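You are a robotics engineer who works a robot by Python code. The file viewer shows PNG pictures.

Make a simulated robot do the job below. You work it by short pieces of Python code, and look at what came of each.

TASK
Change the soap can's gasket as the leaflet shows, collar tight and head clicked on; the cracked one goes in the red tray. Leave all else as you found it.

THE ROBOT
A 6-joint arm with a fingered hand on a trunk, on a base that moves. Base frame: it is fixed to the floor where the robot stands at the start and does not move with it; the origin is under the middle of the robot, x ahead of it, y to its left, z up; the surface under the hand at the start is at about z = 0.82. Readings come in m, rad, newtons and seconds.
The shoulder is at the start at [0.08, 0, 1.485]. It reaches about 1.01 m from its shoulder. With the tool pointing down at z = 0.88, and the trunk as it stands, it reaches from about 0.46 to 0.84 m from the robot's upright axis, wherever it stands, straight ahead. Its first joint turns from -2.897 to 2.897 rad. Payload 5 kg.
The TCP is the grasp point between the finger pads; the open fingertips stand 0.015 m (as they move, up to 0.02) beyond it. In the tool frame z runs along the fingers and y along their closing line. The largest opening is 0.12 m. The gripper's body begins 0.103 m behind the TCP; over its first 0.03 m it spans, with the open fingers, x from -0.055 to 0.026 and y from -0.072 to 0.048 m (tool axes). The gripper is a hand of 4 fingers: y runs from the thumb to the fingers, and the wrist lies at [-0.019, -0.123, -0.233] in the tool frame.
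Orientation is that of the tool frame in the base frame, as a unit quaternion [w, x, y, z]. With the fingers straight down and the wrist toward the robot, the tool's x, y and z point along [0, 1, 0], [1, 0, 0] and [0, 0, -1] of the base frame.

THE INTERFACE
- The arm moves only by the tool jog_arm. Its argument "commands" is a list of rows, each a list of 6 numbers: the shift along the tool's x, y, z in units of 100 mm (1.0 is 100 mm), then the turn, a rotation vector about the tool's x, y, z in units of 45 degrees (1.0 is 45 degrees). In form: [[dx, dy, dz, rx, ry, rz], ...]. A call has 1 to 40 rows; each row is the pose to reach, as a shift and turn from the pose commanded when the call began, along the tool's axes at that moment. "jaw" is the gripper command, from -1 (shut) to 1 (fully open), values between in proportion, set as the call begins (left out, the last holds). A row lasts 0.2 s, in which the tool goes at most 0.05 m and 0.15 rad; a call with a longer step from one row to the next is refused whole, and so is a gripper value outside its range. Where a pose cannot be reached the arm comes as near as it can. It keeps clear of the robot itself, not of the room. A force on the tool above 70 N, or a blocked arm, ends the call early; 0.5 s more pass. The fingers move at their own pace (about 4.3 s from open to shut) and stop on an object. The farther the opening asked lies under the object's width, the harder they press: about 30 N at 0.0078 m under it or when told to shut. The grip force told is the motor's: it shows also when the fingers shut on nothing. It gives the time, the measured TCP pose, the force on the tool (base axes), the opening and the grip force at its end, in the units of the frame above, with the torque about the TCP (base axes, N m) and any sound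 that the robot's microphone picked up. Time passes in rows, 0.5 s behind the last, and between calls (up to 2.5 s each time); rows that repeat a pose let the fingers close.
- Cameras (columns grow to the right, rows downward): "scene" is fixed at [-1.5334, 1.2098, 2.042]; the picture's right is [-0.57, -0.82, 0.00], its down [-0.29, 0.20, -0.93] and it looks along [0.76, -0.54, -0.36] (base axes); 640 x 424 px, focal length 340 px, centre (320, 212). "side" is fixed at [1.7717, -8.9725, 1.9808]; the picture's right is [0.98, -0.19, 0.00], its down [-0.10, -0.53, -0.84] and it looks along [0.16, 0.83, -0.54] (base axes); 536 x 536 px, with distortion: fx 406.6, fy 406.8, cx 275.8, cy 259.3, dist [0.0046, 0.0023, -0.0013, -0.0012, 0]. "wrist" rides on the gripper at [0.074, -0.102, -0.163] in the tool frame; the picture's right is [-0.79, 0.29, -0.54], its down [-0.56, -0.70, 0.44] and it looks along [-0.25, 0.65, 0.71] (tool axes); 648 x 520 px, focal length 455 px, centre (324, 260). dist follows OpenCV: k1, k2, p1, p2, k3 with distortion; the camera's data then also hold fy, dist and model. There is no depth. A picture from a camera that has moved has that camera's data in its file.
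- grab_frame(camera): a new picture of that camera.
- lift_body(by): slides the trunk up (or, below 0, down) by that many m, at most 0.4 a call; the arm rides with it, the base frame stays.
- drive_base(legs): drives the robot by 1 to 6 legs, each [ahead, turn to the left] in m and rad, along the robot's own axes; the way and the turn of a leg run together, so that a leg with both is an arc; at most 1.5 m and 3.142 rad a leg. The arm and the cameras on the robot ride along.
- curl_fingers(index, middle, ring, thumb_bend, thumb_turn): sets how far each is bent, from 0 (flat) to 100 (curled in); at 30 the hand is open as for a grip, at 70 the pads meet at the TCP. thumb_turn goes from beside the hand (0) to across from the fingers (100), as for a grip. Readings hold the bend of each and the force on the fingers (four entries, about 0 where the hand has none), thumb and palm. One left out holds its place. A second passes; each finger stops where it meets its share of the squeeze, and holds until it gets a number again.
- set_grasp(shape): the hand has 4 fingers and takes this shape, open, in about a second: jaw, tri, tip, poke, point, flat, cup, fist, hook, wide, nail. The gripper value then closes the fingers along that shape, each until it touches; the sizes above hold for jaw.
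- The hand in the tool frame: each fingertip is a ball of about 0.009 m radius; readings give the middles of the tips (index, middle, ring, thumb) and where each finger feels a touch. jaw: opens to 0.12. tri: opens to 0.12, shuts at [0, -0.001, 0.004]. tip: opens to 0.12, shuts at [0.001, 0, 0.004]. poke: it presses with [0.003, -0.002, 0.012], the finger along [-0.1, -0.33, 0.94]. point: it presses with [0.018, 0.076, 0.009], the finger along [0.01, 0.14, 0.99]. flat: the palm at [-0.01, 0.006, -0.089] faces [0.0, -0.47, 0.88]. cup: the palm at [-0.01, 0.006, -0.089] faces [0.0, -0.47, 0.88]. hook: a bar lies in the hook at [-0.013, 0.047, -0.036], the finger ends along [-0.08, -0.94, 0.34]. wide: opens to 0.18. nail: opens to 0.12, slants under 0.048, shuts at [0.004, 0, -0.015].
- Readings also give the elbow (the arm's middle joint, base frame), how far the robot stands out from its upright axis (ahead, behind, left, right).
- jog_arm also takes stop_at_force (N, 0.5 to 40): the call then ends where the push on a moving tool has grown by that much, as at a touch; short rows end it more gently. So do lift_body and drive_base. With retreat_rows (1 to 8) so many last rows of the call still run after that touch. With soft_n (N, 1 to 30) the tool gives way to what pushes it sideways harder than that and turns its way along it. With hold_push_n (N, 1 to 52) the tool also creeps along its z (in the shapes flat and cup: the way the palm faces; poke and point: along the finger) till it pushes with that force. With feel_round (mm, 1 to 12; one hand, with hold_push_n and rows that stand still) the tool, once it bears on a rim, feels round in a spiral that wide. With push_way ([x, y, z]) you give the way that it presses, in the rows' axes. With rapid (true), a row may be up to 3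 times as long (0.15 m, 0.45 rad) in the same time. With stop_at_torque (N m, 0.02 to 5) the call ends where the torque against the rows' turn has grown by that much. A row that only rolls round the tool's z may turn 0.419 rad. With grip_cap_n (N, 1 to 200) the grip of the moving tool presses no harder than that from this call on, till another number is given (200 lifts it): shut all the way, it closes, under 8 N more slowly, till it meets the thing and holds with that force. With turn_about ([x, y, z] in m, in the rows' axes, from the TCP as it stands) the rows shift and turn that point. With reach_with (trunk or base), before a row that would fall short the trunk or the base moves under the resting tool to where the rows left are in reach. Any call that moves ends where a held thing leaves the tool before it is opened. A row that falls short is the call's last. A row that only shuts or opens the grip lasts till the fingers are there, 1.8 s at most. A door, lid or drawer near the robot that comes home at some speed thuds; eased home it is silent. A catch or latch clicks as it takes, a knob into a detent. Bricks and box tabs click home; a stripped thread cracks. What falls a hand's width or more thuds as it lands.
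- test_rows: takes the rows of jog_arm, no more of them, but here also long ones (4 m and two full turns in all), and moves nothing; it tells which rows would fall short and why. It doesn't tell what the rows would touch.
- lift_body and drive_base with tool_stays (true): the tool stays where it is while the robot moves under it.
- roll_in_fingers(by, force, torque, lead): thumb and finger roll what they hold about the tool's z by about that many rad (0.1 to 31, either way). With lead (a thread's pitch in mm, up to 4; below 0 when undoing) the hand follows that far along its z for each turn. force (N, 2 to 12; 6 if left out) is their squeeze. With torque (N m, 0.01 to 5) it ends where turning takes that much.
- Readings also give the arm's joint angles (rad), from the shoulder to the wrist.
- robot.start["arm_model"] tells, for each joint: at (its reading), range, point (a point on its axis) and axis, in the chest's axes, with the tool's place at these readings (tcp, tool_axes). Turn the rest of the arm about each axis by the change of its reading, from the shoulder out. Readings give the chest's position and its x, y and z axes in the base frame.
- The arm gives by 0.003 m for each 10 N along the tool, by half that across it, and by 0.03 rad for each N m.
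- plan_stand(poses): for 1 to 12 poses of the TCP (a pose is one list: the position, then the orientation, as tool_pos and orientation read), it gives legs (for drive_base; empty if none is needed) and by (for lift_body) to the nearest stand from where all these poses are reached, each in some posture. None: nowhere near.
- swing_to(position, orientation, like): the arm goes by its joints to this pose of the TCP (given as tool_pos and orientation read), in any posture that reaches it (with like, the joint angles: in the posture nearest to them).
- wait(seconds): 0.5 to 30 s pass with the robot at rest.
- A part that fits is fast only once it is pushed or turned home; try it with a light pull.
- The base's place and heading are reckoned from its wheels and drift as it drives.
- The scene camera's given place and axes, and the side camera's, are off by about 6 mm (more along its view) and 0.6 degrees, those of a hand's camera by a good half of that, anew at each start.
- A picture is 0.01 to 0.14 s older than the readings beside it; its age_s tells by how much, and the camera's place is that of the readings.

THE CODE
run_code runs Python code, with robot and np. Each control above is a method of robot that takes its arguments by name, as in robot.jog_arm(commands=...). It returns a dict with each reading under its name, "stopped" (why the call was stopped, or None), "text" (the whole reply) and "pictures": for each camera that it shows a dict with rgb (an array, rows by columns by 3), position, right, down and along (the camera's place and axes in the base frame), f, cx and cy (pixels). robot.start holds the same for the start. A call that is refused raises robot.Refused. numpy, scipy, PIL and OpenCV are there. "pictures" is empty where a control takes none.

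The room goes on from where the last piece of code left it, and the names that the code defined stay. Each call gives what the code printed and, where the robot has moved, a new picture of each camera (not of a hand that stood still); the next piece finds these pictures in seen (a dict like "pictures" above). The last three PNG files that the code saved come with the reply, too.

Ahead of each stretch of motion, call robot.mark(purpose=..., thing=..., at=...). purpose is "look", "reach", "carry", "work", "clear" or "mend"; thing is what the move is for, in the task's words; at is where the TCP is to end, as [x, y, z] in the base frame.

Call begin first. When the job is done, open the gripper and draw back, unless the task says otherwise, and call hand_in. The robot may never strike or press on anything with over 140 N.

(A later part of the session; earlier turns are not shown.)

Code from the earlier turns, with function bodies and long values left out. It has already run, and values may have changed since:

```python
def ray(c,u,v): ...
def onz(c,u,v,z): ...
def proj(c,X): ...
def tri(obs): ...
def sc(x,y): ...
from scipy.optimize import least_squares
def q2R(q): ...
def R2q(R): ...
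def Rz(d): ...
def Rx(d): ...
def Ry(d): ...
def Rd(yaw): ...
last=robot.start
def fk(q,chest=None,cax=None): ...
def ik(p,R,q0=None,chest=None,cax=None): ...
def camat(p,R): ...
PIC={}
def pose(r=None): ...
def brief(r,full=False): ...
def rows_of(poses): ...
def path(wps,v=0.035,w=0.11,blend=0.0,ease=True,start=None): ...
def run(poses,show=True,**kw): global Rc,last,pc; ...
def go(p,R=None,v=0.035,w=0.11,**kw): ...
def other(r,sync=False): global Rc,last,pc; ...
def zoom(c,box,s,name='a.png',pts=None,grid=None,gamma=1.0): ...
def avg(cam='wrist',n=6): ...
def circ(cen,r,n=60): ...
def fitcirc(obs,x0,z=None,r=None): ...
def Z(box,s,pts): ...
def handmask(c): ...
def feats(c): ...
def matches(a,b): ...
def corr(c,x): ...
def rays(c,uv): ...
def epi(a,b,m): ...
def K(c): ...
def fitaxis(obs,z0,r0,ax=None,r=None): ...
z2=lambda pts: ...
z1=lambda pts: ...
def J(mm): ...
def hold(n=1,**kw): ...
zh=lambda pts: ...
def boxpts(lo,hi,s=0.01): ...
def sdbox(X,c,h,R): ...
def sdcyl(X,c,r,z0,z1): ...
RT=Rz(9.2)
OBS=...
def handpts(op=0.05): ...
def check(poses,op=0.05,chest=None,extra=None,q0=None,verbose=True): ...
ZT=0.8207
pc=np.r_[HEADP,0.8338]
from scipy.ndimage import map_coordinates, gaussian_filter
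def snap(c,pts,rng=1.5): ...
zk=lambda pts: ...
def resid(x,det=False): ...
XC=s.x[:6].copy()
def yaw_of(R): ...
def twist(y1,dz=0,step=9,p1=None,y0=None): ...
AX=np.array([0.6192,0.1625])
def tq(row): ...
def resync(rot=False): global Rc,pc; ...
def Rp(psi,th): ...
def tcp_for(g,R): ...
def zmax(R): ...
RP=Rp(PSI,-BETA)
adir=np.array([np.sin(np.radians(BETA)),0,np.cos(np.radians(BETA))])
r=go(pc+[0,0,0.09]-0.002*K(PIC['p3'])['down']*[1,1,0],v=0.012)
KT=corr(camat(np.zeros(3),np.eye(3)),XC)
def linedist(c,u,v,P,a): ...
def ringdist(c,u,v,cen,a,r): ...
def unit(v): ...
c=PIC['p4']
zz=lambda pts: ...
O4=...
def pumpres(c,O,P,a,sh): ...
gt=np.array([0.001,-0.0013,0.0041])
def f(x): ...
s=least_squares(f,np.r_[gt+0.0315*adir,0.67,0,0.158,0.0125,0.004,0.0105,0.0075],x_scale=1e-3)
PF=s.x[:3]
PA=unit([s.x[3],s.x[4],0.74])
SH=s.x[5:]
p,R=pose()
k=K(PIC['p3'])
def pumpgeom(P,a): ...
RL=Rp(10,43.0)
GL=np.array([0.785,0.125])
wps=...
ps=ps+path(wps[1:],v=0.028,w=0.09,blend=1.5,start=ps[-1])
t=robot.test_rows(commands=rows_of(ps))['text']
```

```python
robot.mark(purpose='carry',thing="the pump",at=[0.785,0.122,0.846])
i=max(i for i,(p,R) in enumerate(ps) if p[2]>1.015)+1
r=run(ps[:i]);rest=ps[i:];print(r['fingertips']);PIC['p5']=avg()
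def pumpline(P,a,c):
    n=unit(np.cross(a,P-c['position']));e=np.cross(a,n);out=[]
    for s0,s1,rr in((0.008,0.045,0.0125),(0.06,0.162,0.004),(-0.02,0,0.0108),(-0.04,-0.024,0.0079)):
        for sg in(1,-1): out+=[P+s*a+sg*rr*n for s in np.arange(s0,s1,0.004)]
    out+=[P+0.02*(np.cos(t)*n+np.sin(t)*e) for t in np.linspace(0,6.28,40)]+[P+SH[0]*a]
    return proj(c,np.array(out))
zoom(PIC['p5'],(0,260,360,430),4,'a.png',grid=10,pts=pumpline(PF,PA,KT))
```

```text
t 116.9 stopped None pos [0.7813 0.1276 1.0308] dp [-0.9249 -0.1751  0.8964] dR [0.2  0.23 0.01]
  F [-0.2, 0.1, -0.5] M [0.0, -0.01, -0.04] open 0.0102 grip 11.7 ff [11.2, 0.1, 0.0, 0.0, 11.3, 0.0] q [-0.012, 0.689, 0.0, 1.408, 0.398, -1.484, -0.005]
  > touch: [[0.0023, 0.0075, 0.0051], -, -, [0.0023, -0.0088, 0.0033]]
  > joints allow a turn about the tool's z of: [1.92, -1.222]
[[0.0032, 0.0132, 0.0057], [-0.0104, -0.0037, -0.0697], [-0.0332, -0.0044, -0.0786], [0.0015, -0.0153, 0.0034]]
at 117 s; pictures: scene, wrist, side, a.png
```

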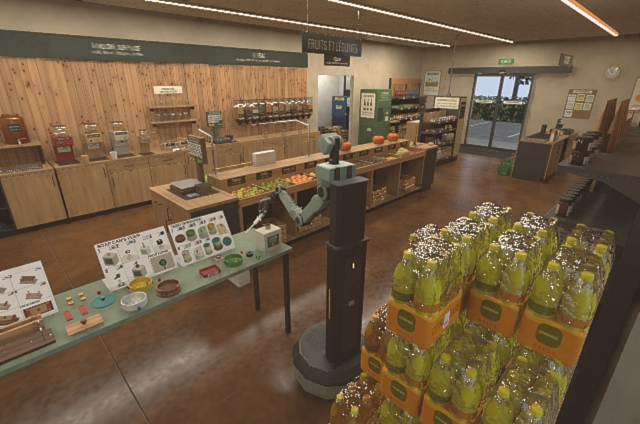

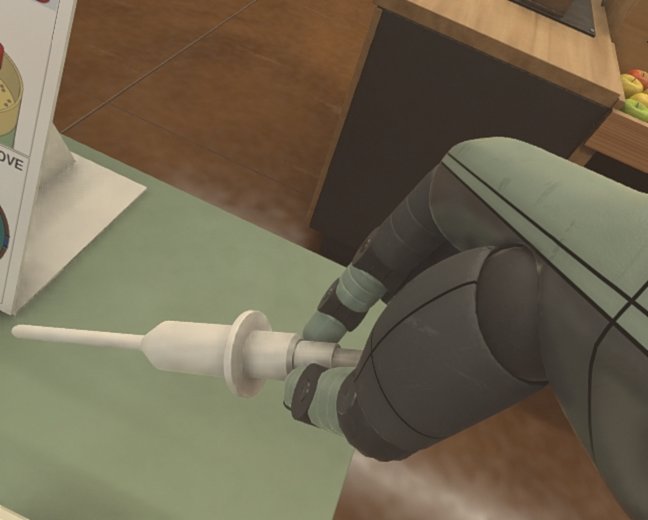

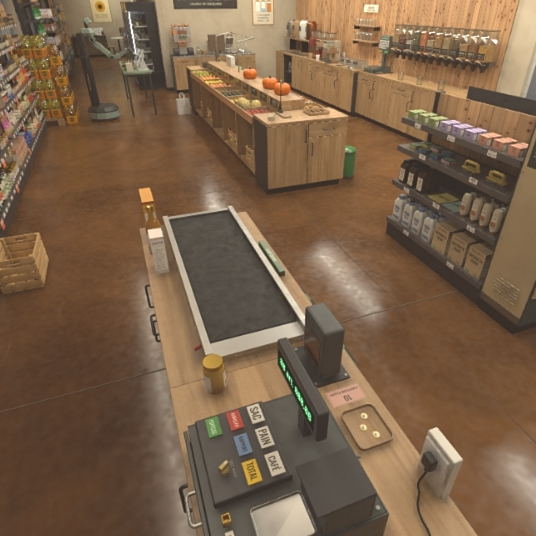

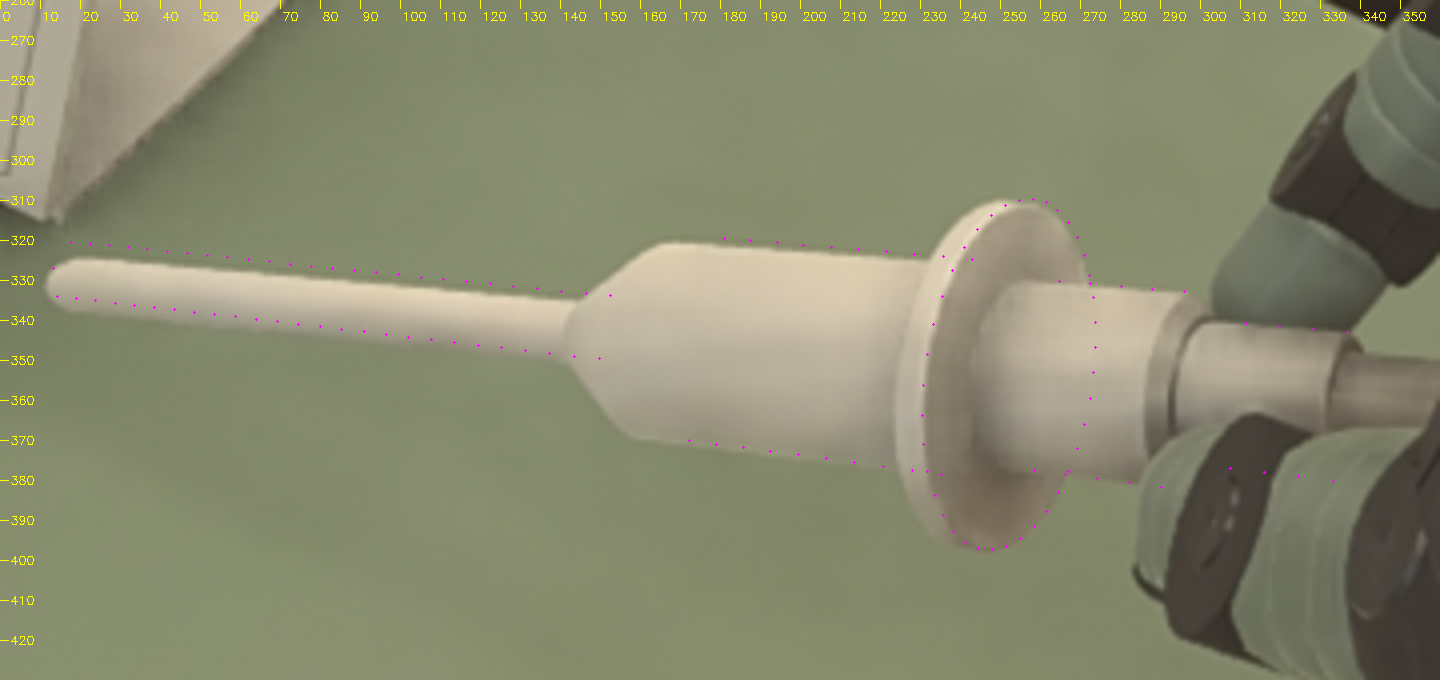

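```python
def edge1d(c,p,n,rng):
    if 'sm' not in c: c['sm']=gaussian_filter(np.asarray(c['rgb'],float),(0.6,0.6,0))
    I=c['sm'];samp=lambda P:np.stack([map_coordinates(I[...,k],[P[:,1]-0.5,P[:,0]-0.5],order=1,mode='nearest') for k in range(3)],-1)
    t=np.linspace(-rng,rng,int(rng*20)+1);L=p+t[:,None]*n
    g=np.linalg.norm(samp(L+0.6*n)-samp(L-0.6*n),axis=1);j=g.argmax();w=np.maximum(g-0.6*g.max(),0)*(np.abs(t-t[j])<1.5)
    return p+n*(w@t)/max(w.sum(),1e-9),g.max()
def fitpump(img,cam,P,a,prior,rngs=(5,2.5,1.5)):
    for rng in rngs:
        n=unit(np.cross(a,P-cam['position']));e=np.cross(a,n)
        if e@(P-cam['position'])<0:e=-e
        O=dict(body=[],tube=[],flange=[],cap=[])
        def add(name,X,N):
            p=proj(cam,X)
            if not(2<p[0]<645 and 2<p[1]<517):return
            q,g=edge1d(img,p,unit(proj(cam,X+1e-4*N)-p),rng)
            if g>6:O[name].append(tuple(q))
        for name,s0,s1,rr in(('body',0.012,0.044,SH[1]),('tube',0.07,0.158,SH[2])):
            for s_ in np.linspace(s0,s1,8):
                for sg in(1,-1): add(name,P+s_*a+sg*rr*n,sg*n)
        for t in np.radians([5,15,25,35,45,135,145,155,165,175]):
            N=np.cos(t)*n+np.sin(t)*e;add('flange',P+0.02*N,N-0.7*a*np.sin(t))
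        T=P+SH[0]*a;v=unit(T-cam['position']);ap=unit(a-v*(a@v))
        for t in np.radians([-50,-25,0,25,50]):
            N=np.cos(t)*ap+np.sin(t)*n;add('cap',T+SH[2]*N,N)
        def f(x):
            aa=unit(a+x[3]*n+x[4]*e);PP=P+x[:3];T=PP+SH[0]*aa
            cap=[(np.linalg.norm(np.cross(T-cam['position'],ray(cam,u,v)[1]))-SH[2])*1000 for u,v in O['cap']]
            return np.r_[pumpres(cam,O,PP,aa,SH),cap,prior(PP,aa)]
        s=least_squares(f,np.zeros(5),x_scale=1e-3,loss='soft_l1',f_scale=0.2,diff_step=None)
        P=P+s.x[:3];a=unit(a+s.x[3]*n+s.x[4]*e)
    return P,a,round(float(np.sqrt(np.mean(s.fun**2))),3),{k:len(v) for k,v in O.items()}
def handprior(g):
    def pr(P,a):
        d=g-P;return (d-a*(d@a))*500
    return pr
def gnow(): t=np.array(last['fingertips']);return (t[0]+t[3])/2+[0,0.0003,0]
print(fitpump(PIC['p4'],KT,PF,PA,handprior(gt)))
P5,A5,e,nn=fitpump(PIC['p5'],KT,PF,PA,handprior(gnow()));print(P5,A5,e,nn,np.degrees(np.arctan2(A5[0],A5[2])))
th=84.2-np.degrees(np.arctan2(A5[0],A5[2]))+0.3;print(th)
if 42<th<46.5:
    RL=Rp(10,th)
    r=run(path([(np.r_[GL,0.93],RL),(tcp_for(np.r_[GL,0.852],RL),RL)],v=0.026,w=0.09,blend=1.2));PIC['p6']=avg()
    P6,A6,e,nn=fitpump(PIC['p6'],KT,P5,A5,handprior(gnow()));p,R=pose()
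    print(P6,A6,e,nn,'flange centre',p+R@(P6+0.003*A6),'tip',p+R@(P6+SH[0]*A6))
    zoom(PIC['p6'],(0,260,360,430),4,'a.png',grid=10,pts=pumpline(P6,A6,KT))
```

```text
(array([ 0.0218, -0.0011,  0.0276]), array([ 0.6514, -0.017 ,  0.7586]), 0.173, {'body': 16, 'tube': 16, 'flange': 10, 'cap': 5})
[ 0.0218 -0.0012  0.0286] [ 0.6333 -0.0135  0.7738] 0.188 {'body': 16, 'tube': 16, 'flange': 9, 'cap': 5} 39.298772373316396
45.201227626683604
t 119.2 stopped None pos [0.7838 0.1202 0.853 ] dp [-1.8152 -1.3109 -1.1089] dR [0.06 0.05 0.04]
  F [0.9, -0.5, -0.8] M [0.02, -0.01, -0.02] open 0.0102 grip 12.3 ff [11.2, 0.0, 0.0, 0.1, 11.3, 0.0] q [0.124, 0.71, 0.0, 0.651, 0.997, -1.028, -0.422]
  > touch: [[0.002, 0.007, 0.005], -, -, [0.0014, -0.0096, 0.003]]
  > joints allow a turn about the tool's z of: [1.396, -0.175]
[ 0.0217 -0.0012  0.0287] [ 0.629  -0.0144  0.7773] 0.148 {'body': 15, 'tube': 16, 'flange': 4, 'cap': 5} flange centre [0.7759 0.158  0.8479] tip [0.746  0.3137 0.832 ]
at 119 s; pictures: scene, wrist, side, a.png
```

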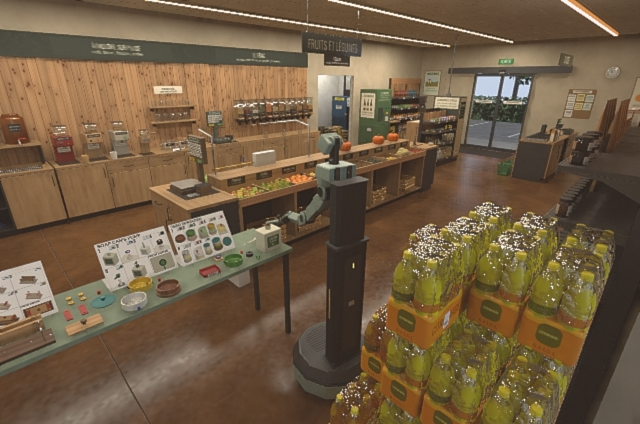

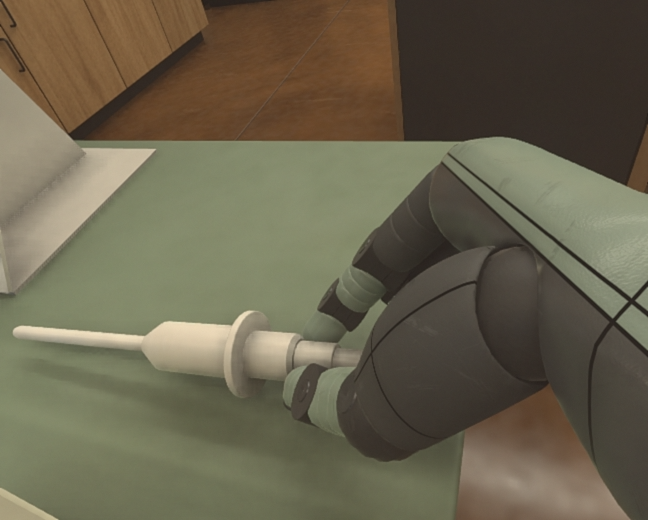

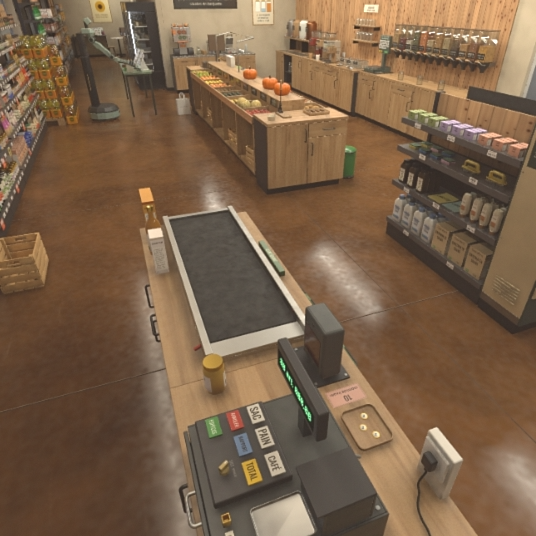

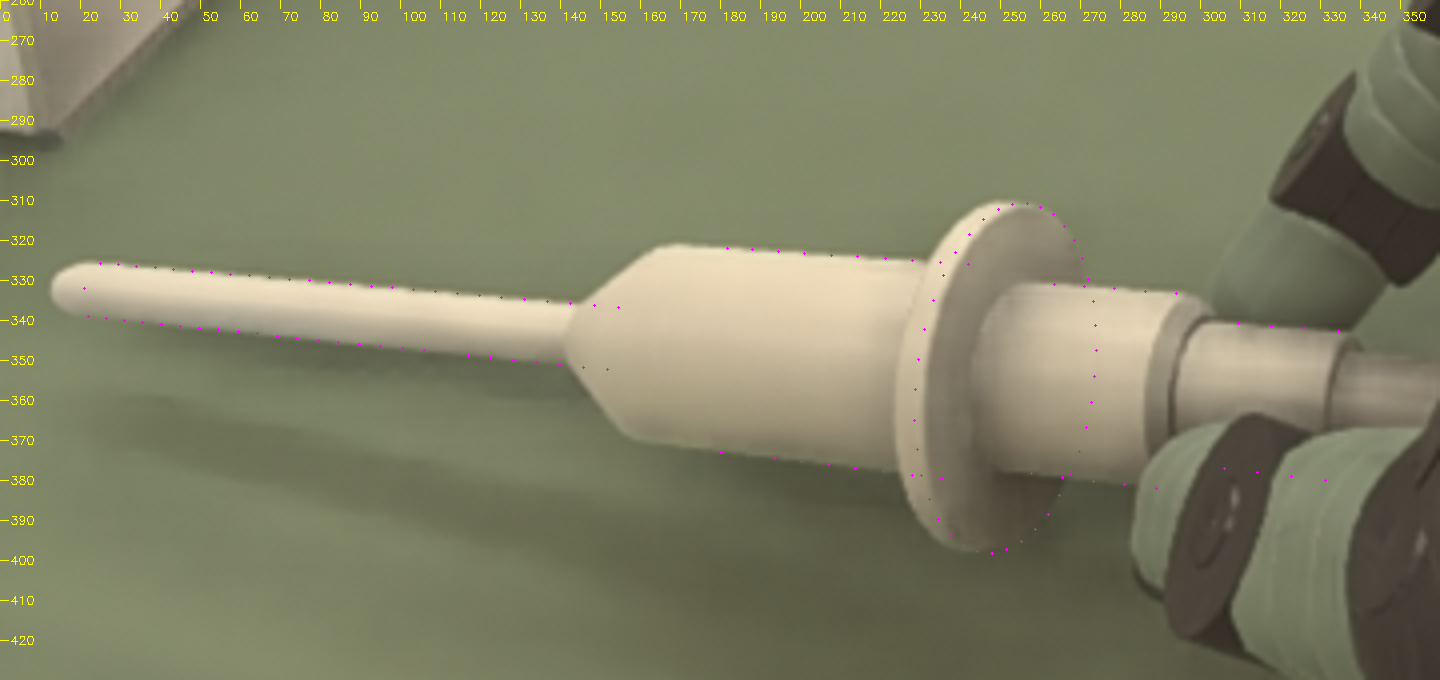

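```python
r=go(pc-[0,0,0.0095],v=0.0012,stop_at_force=1.8)
if r['stopped']: resync();Rc=RL
PIC['p7']=avg()
P7,A7,e,nn=fitpump(PIC['p7'],KT,P6,A6,handprior(gnow()));p,R=pose()
print(pc,P7,A7,e,nn,'flange centre',p+R@(P7+0.003*A7),'tip',p+R@(P7+SH[0]*A7))
zoom(PIC['p7'],(0,260,360,430),4,'a.png',grid=10,pts=pumpline(P6,A6,KT))
```

```text
t 121.5 stopped None pos [0.7867 0.1214 0.8445] dp [ 1.0848 -0.1109 -0.1089] dR [-0.02  0.11  0.07]
  F [0.0, -0.9, -0.1] M [0.02, -0.01, -0.02] open 0.0102 grip 11.5 ff [11.3, 0.1, 0.1, 0.0, 11.4, 0.1] q [0.122, 0.737, 0.0, 0.572, 1.023, -1.0, -0.471]
  > touch: [[0.0024, 0.0065, 0.0047], -, -, [0.0001, -0.0086, 0.0029]]
  > joints allow a turn about the tool's z of: [1.396, 0.0]
[0.7856 0.1215 0.8446] [ 0.022  -0.0013  0.0282] [ 0.6406 -0.0139  0.7678] 0.15 {'body': 16, 'tube': 16, 'flange': 4, 'cap': 5} flange centre [0.7787 0.1591 0.84  ] tip [0.7487 0.315  0.8262]
at 122 s; pictures: scene, wrist, side, a.png
```

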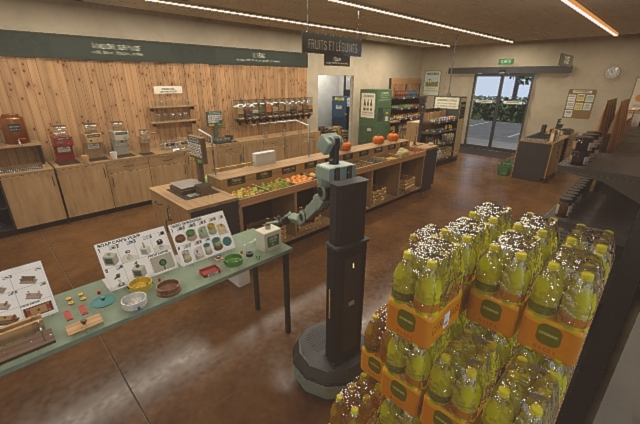

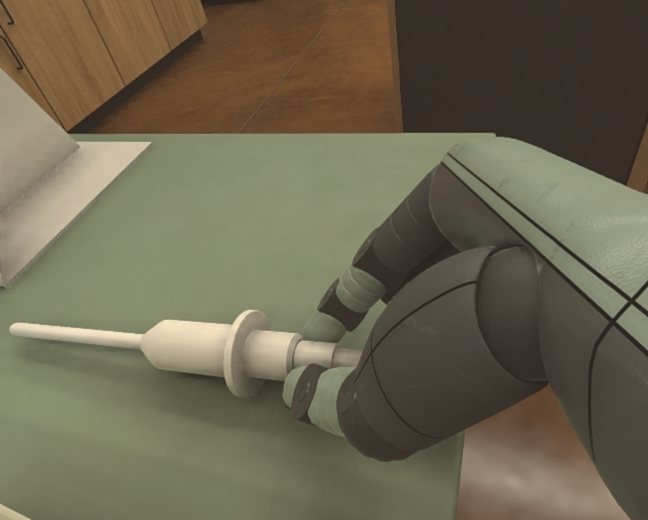

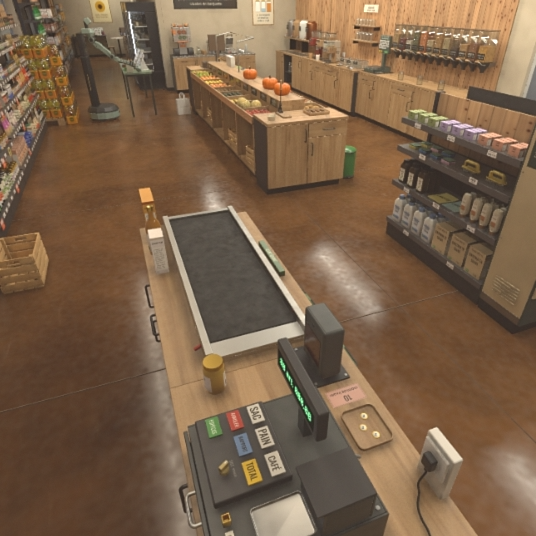

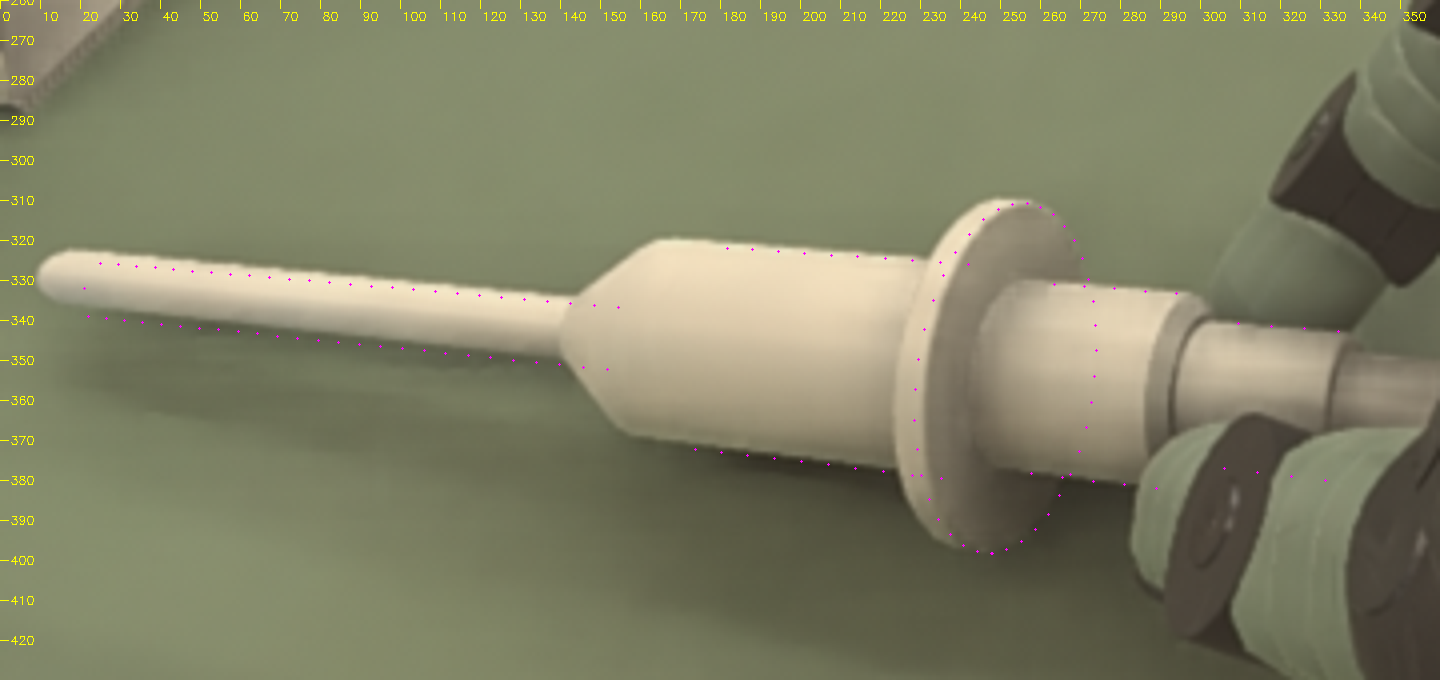

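```python
PL=dict(cmd=(pc.copy(),Rc.copy()),meas=pose())
robot.mark(purpose='clear',thing="the pump",at=(pc+[0,-0.02,0.08]).tolist())
r=hold(4,jaw=J(18));print(r['fingertips']);PIC['p8']=avg()
zoom(PIC['p8'],(0,260,360,430),4,'a.png',grid=10,pts=pumpline(P7,A7,KT))
```

```text
t 123.5 stopped None pos [0.7868 0.1213 0.8448] dp [ 1.1848 -0.2109  0.1911] dR [-0.01 -0.03  0.01]
  F [0.0, -0.6, 0.4] M [0.04, 0.01, -0.06] open 0.0197 grip 0.0 ff [0.0, 0.1, 0.0, 0.0, 0.1, 0.0] q [0.122, 0.737, 0.0, 0.574, 1.023, -1.0, -0.469]
  > mean force: [0.03, -0.1, -0.05]
  > joints allow a turn about the tool's z of: [1.396, 0.0]
[[0.0014, 0.0179, 0.0043], [-0.0103, -0.0038, -0.0571], [-0.0328, -0.0091, -0.0658], [0.0014, -0.0186, 0.0029]]
at 124 s; pictures: scene, wrist, side, a.png
```

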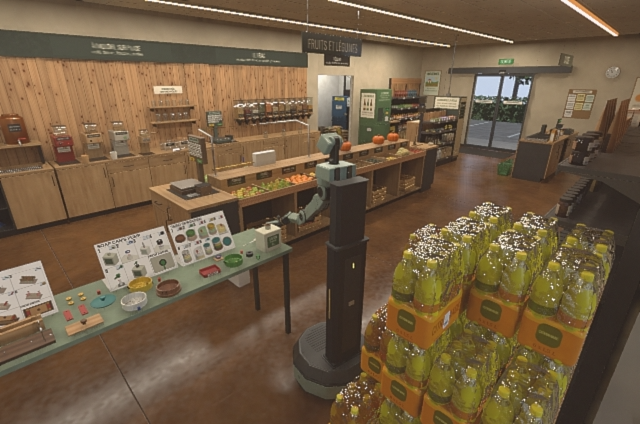

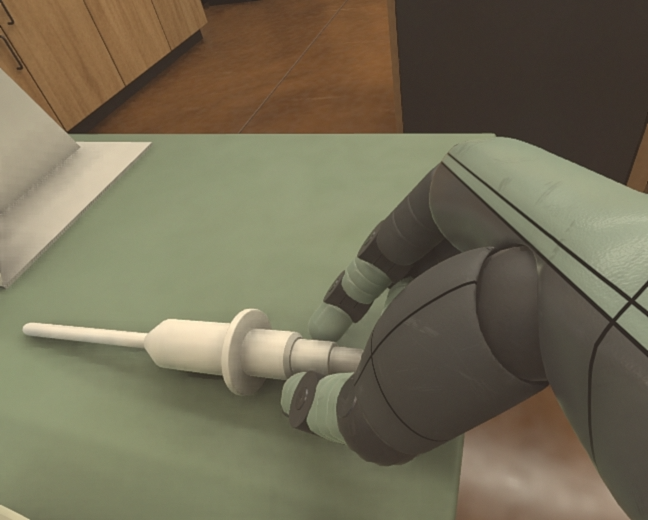

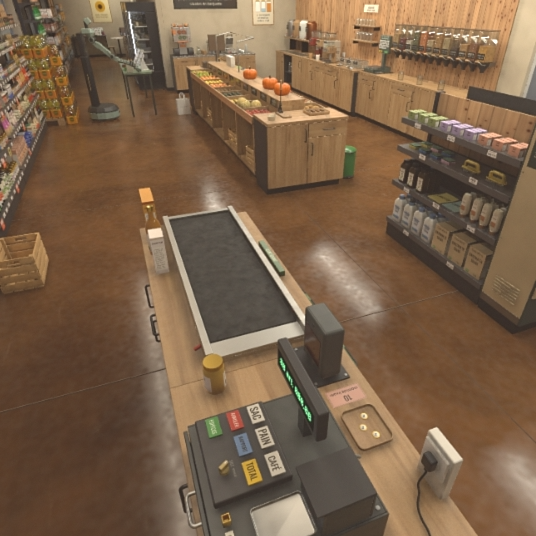

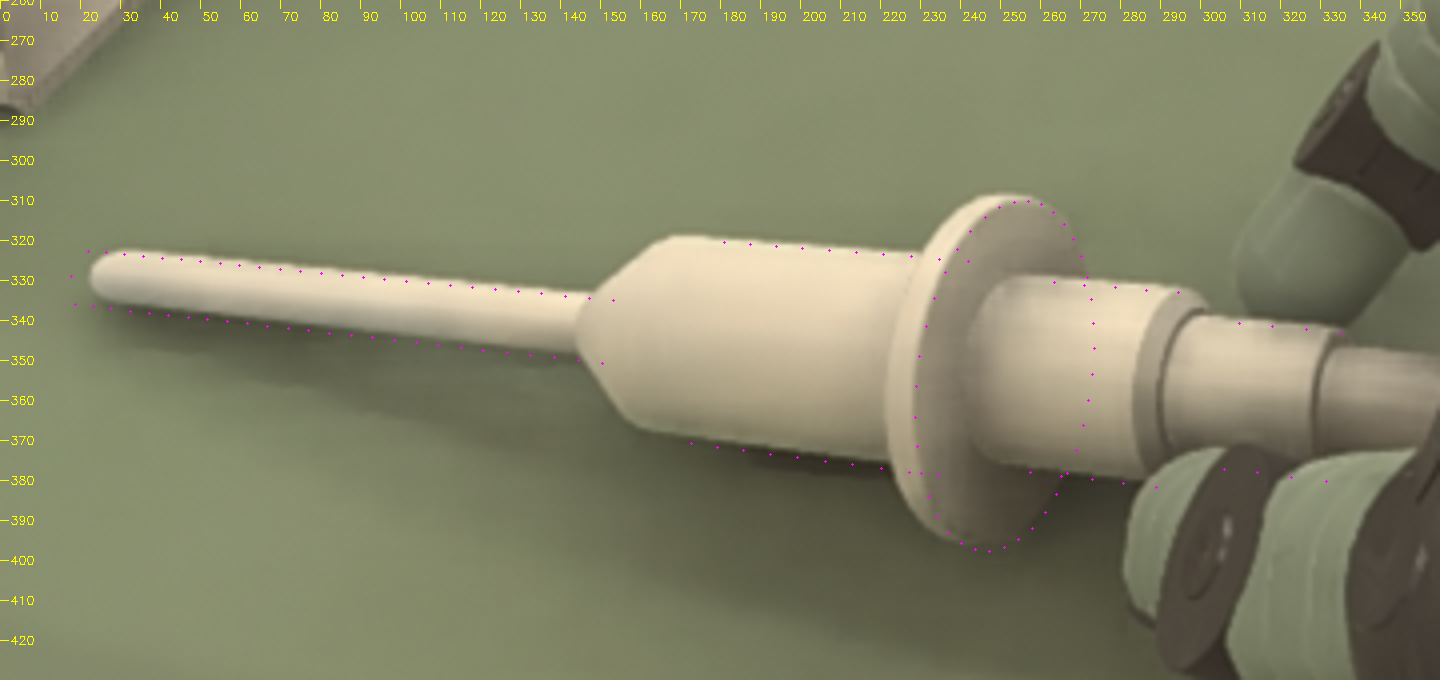

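```python
ps=[(pc+[0,0,0.002],Rc),(pc+[0,0,0.008],Rc)];ps+=path([(pc+[0,0,0.10],Rp(10,35))],v=0.025,start=ps[-1])
r=run(ps,jaw=J(50));PIC['p9']=avg()
zoom(PIC['p9'],(0,290,360,490),4,'a.png',grid=10)
```

```text
t 125.6 stopped None pos [0.7855 0.1215 0.9438] dp [-0.1152 -0.0109 -0.8089] dR [-0.04  0.11  0.16]
  F [0.4, -1.1, -0.3] M [0.03, 0.0, 0.01] open 0.0484 grip 0.1 ff [0.1, 0.1, 0.1, 0.0, 0.0, 0.0] q [0.077, 0.634, 0.0, 1.152, 0.675, -1.248, -0.082]
  > joints allow a turn about the tool's z of: [1.745, -0.698]
at 126 s; pictures: scene, wrist, side, a.png
```

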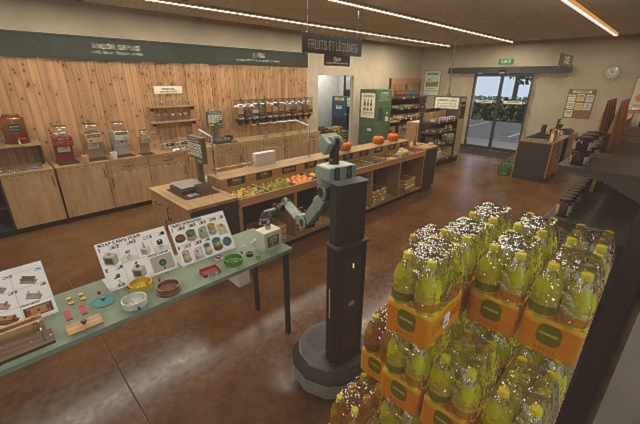

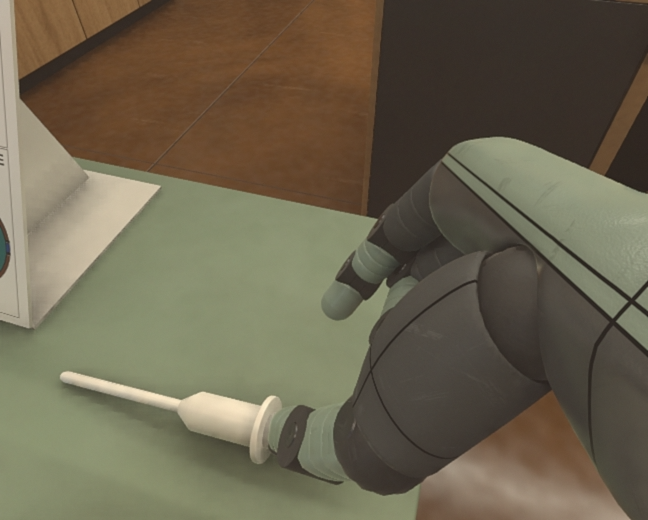

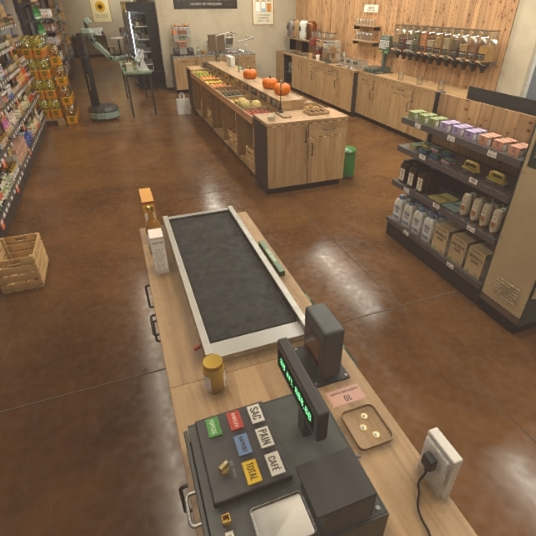

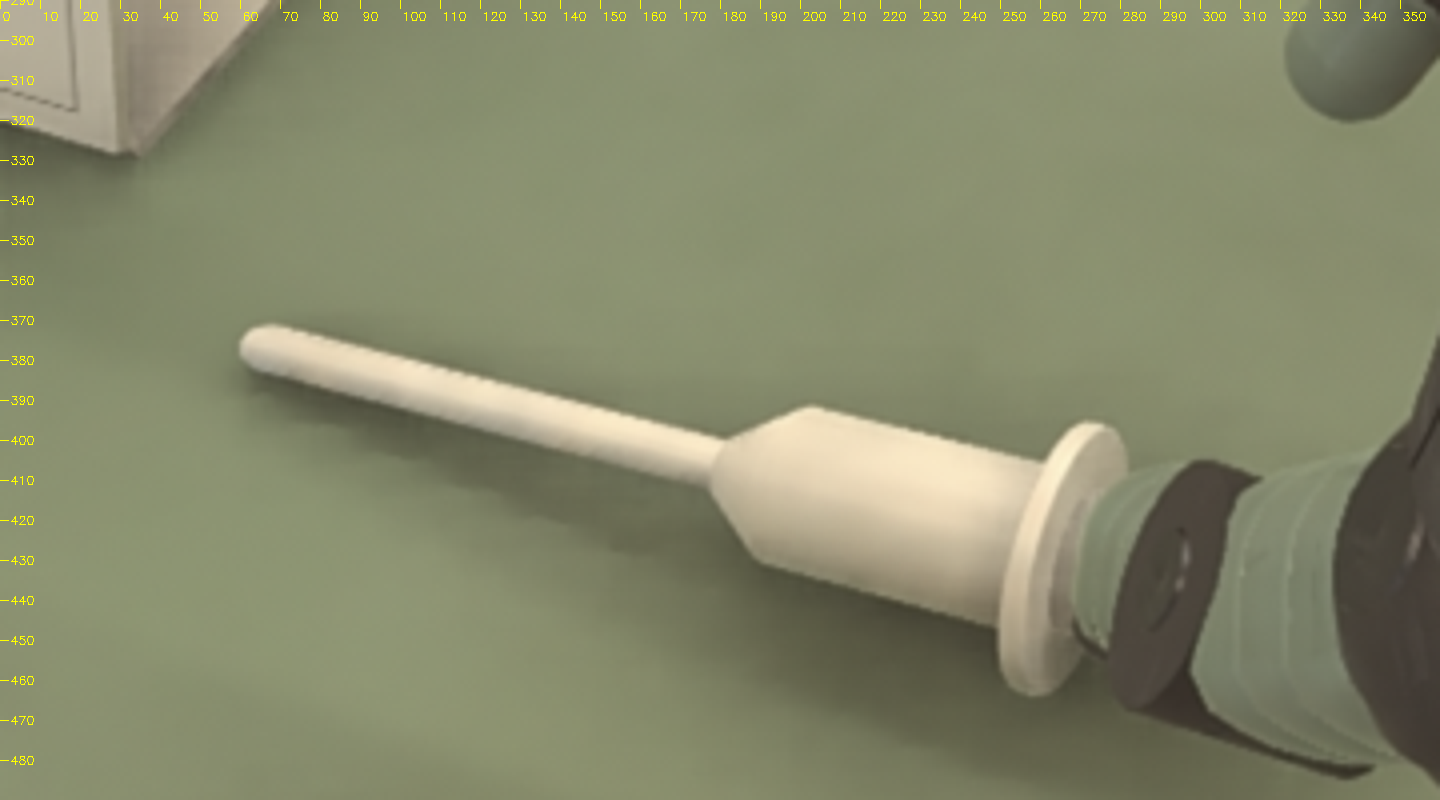

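```python
k8=K(PIC['p8']);k9=K(PIC['p9'])
T,res=tri([(k8,30.0,329.3),(k9,66.6,377)]);print('tip',T,res,onz(k8,30,329.3,ZT+0.004),onz(k9,66.6,377,ZT+0.004))
F,res=tri([(k8,250,353),(k9,267,430)]);print('flange',F,res,np.linalg.norm(T-F))
OBS['pump']=lambda X:sdbox(X,np.array([0.77,0.21,0.84]),np.array([0.02,0.115,0.02]),RT)
RG=Rd(30)
ps=path([([0.77,0.125,1.05],Rp(14,20)),([0.68,0.15,1.075],Rd(25)),(np.r_[AX,1.06],RG),(np.r_[AX,1.04],RG)],blend=1.0)
check(ps,0.06);t=robot.test_rows(commands=rows_of(ps))['text'];print(t)
robot.mark(purpose='reach',thing="the cracked gasket",at=[0.619,0.162,1.019])
if t.startswith('every'):
    r=run(ps,jaw=J(56));print(r['fingertips']);PIC['g0']=avg();k=K(PIC['g0'])
    zoom(k,(210,290,370,440),6,'a.png',grid=10,pts=np.r_[proj(k,circ([0.6185,0.1615,1.017],0.0205)),proj(k,circ([0.6185,0.1615,1.017],0.0132)),proj(k,circ(np.r_[AX,0.978],0.0205))])
```

```text
tip [0.7549 0.3218 0.8151] [array([ 0.0747, -0.0029]), array([-0.018 ,  0.0097])] [0.7521 0.3082 0.8247] [0.753  0.314  0.8247]
flange [0.7823 0.1626 0.8315] [array([-0.2905,  0.2812]), array([ 0.2084, -0.2369])] 0.162381746608974
n 11 ik err 0.0 qmin [-0.19  0.42  0.    1.21  0.19 -1.84 -0.22] qmax [ 0.07  0.67  0.    2.02  0.64 -1.29 -0.01] maxstep 0.11
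   {('hand', 'can'): (0.037, 0), ('hand', 'neck'): (0.016, 10)}
every row is in reach
fingertips at the last pose, as now bent (base frame): [[0.649, 0.179, 1.036], [0.621, 0.151, 1.097], [0.629, 0.13, 1.106], [0.589, 0.145, 1.038]]
t 128.2 stopped None pos [0.6176 0.1618 1.0396] dp [-1.6 -0.7 -0.4] dR [-0.06 -0.1  -0.16]
  F [1.0, 0.0, -0.1] M [0.0, 0.03, -0.02] open 0.0561 grip 0.1 ff [0.0, 0.0, 0.0, 0.1, 0.0, 0.0] q [-0.188, 0.415, 0.0, 2.023, 0.202, -1.813, -0.22]
  > joints allow a turn about the tool's z of: [1.222, -0.873]
[[0.0002, 0.0372, 0.0059], [-0.0106, -0.0046, -0.0566], [-0.0331, -0.0081, -0.0647], [0.0008, -0.0379, 0.0031]]
at 128 s; pictures: scene, wrist, side, a.png
```

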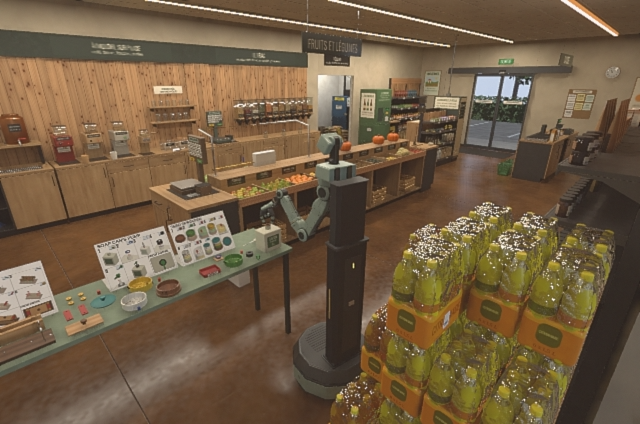

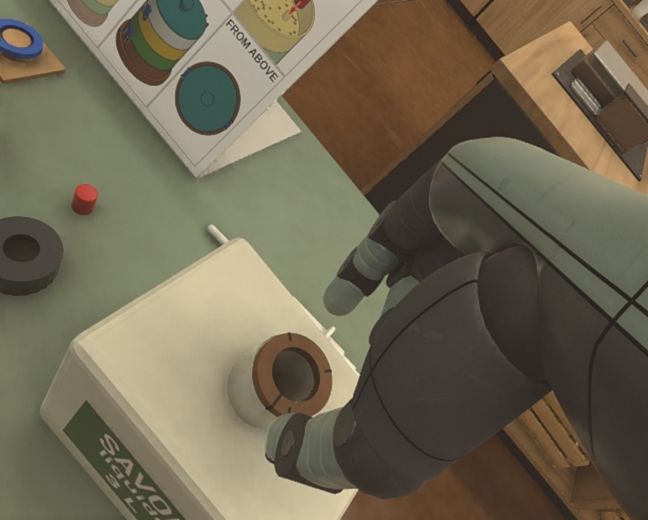

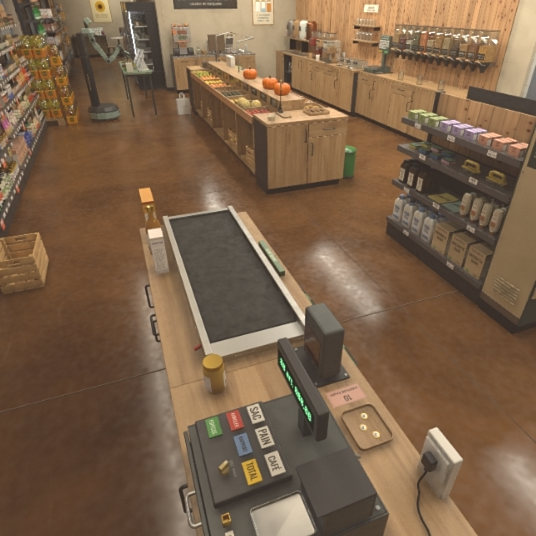

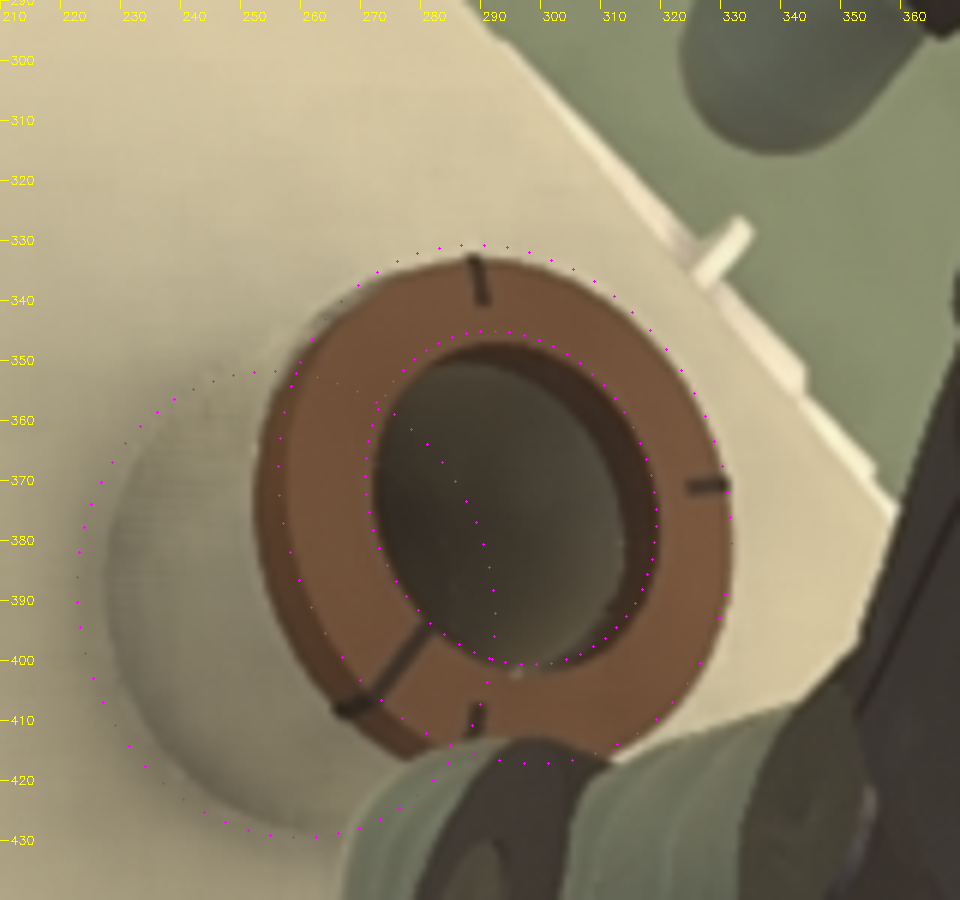

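```python
kg0=K(PIC['g0']);k3=K(PIC['p3']);k4=K(PIC['p4'])
gi=fitcirc([(kg0,snap(PIC['g0'],Z((210,290),6,[(495,341),(570,363),(630,425),(660,520),(645,605),(590,660),(525,671),(460,650),(395,575),(373,490),(385,410),(430,357)]))),(k3,snap(PIC['p3'],Z((60,260),4,[(305,209),(345,228),(360,265),(325,385),(270,411),(228,385),(213,320),(240,245)])))],[0.62,0.16,1.017,0.013]);print(gi)
print('pump tip',tri([(k8,30.0,329.3),(k9,66.6,377),(kg0,212,229)]))
gc=gi[0][:3]
if abs(gc[2]-1.017)<0.002:
    r=go(np.r_[gc[:2],gc[2]-0.0022]-RG@[0.001,-0.0008,0.0042],RG,v=0.007);PIC['g1']=avg()
    r=hold(1,jaw=-1,grip_cap_n=8);print(r['fingertips']);PIC['g2']=avg();GG=dict(cmd=(pc.copy(),Rc.copy()),meas=pose())
    zoom(PIC['g2'],(230,280,390,460),5,'a.png',grid=10)
```

```text
(array([0.6197, 0.1606, 1.0154, 0.0132]), 0.208)
pump tip (array([0.753 , 0.3117, 0.8242]), [array([-1.8232, -2.1797]), array([2.6175, 1.5681]), array([-0.8148, -0.3789])])
t 129.5 stopped None pos [0.6211 0.1602 1.0185] dp [0.2188 0.0714 1.0582] dR [ 0.    0.   -0.16]
  F [-0.4, 0.8, -0.6] M [-0.02, 0.0, 0.03] open 0.0561 grip 0.1 ff [0.0, 0.0, 0.0, 0.0, 0.0, 0.0] q [-0.183, 0.384, 0.0, 1.995, 0.204, -1.756, -0.236]
  > joints allow a turn about the tool's z of: [1.222, -0.873]
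t 131.2 stopped None pos [0.6211 0.1603 1.0187] dp [0.2188 0.1714 1.2582] dR [ 0.    0.   -0.16]
  F [0.8, -0.2, 0.0] M [-0.02, 0.0, 0.0] open 0.037 grip 7.3 ff [6.4, 0.0, 0.0, 0.0, 5.8, 0.0] q [-0.183, 0.384, 0.0, 1.995, 0.204, -1.756, -0.236]
  > mean force: [0.07, 0.25, 0.17]
  > touch: [[0.0004, 0.0192, 0.0048], -, -, [-0.0004, -0.0212, 0.0029]]
  > joints allow a turn about the tool's z of: [1.222, -0.873]
[[0.0001, 0.026, 0.0049], [-0.0113, -0.0039, -0.0617], [-0.0336, -0.0085, -0.0701], [-0.0004, -0.0288, 0.0032]]
at 131 s; pictures: scene, wrist, side, a.png
```

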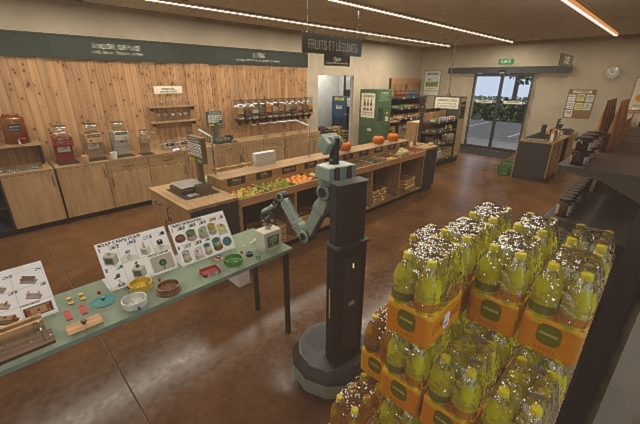

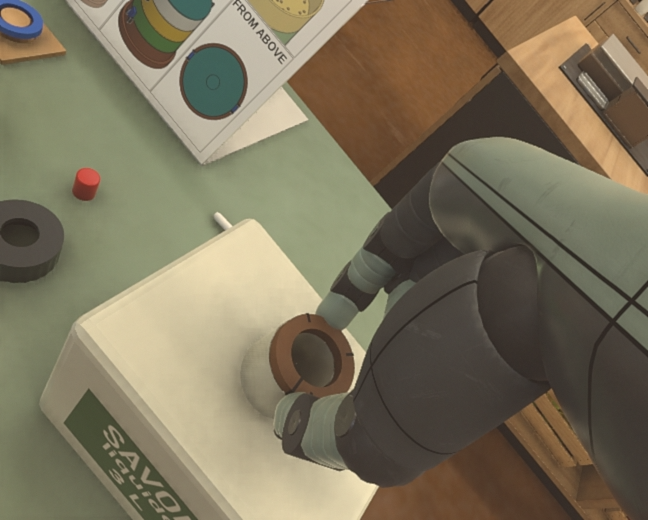

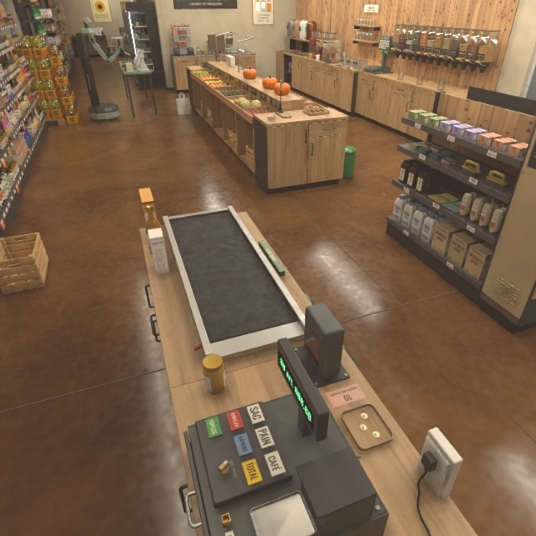

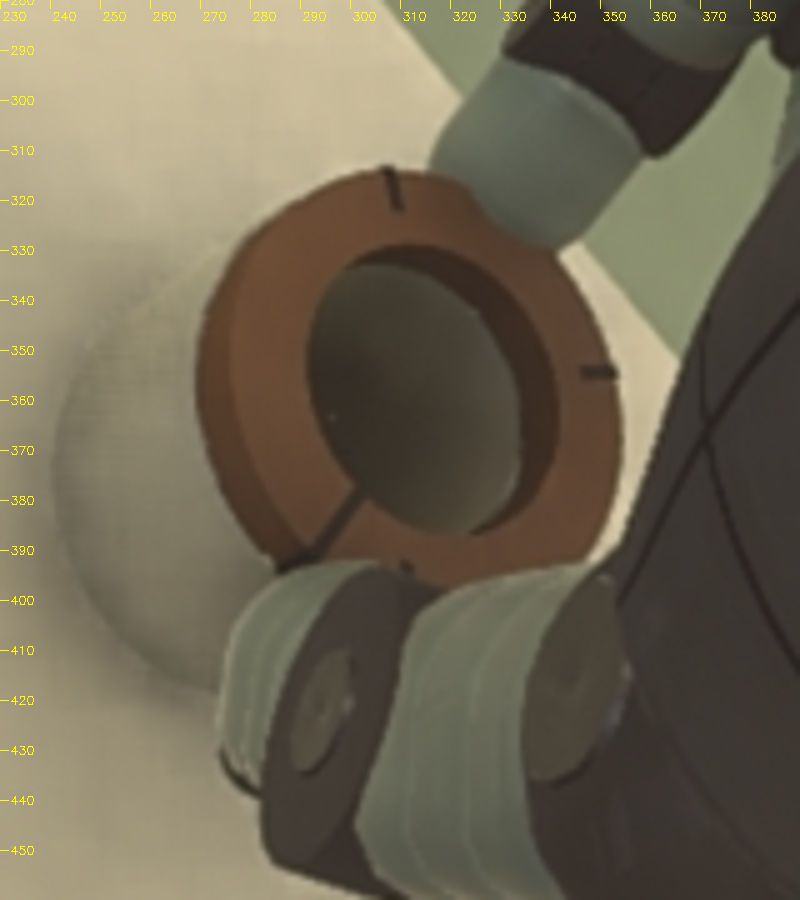

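```python
robot.mark(purpose='carry',thing="the cracked gasket",at=[0.52,0.653,0.84])
ps=[(pc+[0,0,z],Rc) for z in (0.002,0.006,0.012,0.022,0.036,0.05,0.058)]
r=run(ps);print(r['fingertips']);PIC['g3']=avg()
zoom(PIC['g3'],(190,280,380,450),5,'a.png',grid=10)
for n,b,f in(('k11',(200,40,310,150),'b.png'),('k8',(290,40,400,150),'c.png')): zoom(PIC[n],b,6,f,grid=10)
```

```text
t 133.0 stopped None pos [0.6204 0.1602 1.0756] dp [-0.4812  0.0714  0.1582] dR [-0.06 -0.1  -0.16]
  F [-0.5, 0.1, 0.1] M [0.03, -0.01, -0.04] open 0.0368 grip 7.7 ff [6.2, 0.1, 0.0, 0.1, 6.3, 0.0] q [-0.182, 0.483, 0.0, 2.047, 0.213, -1.904, -0.204]
  > touch: [[0.0, 0.0196, 0.005], -, -, [-0.0003, -0.0213, 0.0031]]
  > joints allow a turn about the tool's z of: [0.873, -0.524]
[[0.0001, 0.026, 0.0049], [-0.0109, -0.0026, -0.0687], [-0.0325, -0.0053, -0.0773], [-0.0004, -0.0288, 0.0032]]
at 133 s; pictures: scene, wrist, side, a.png, b.png, c.png
```

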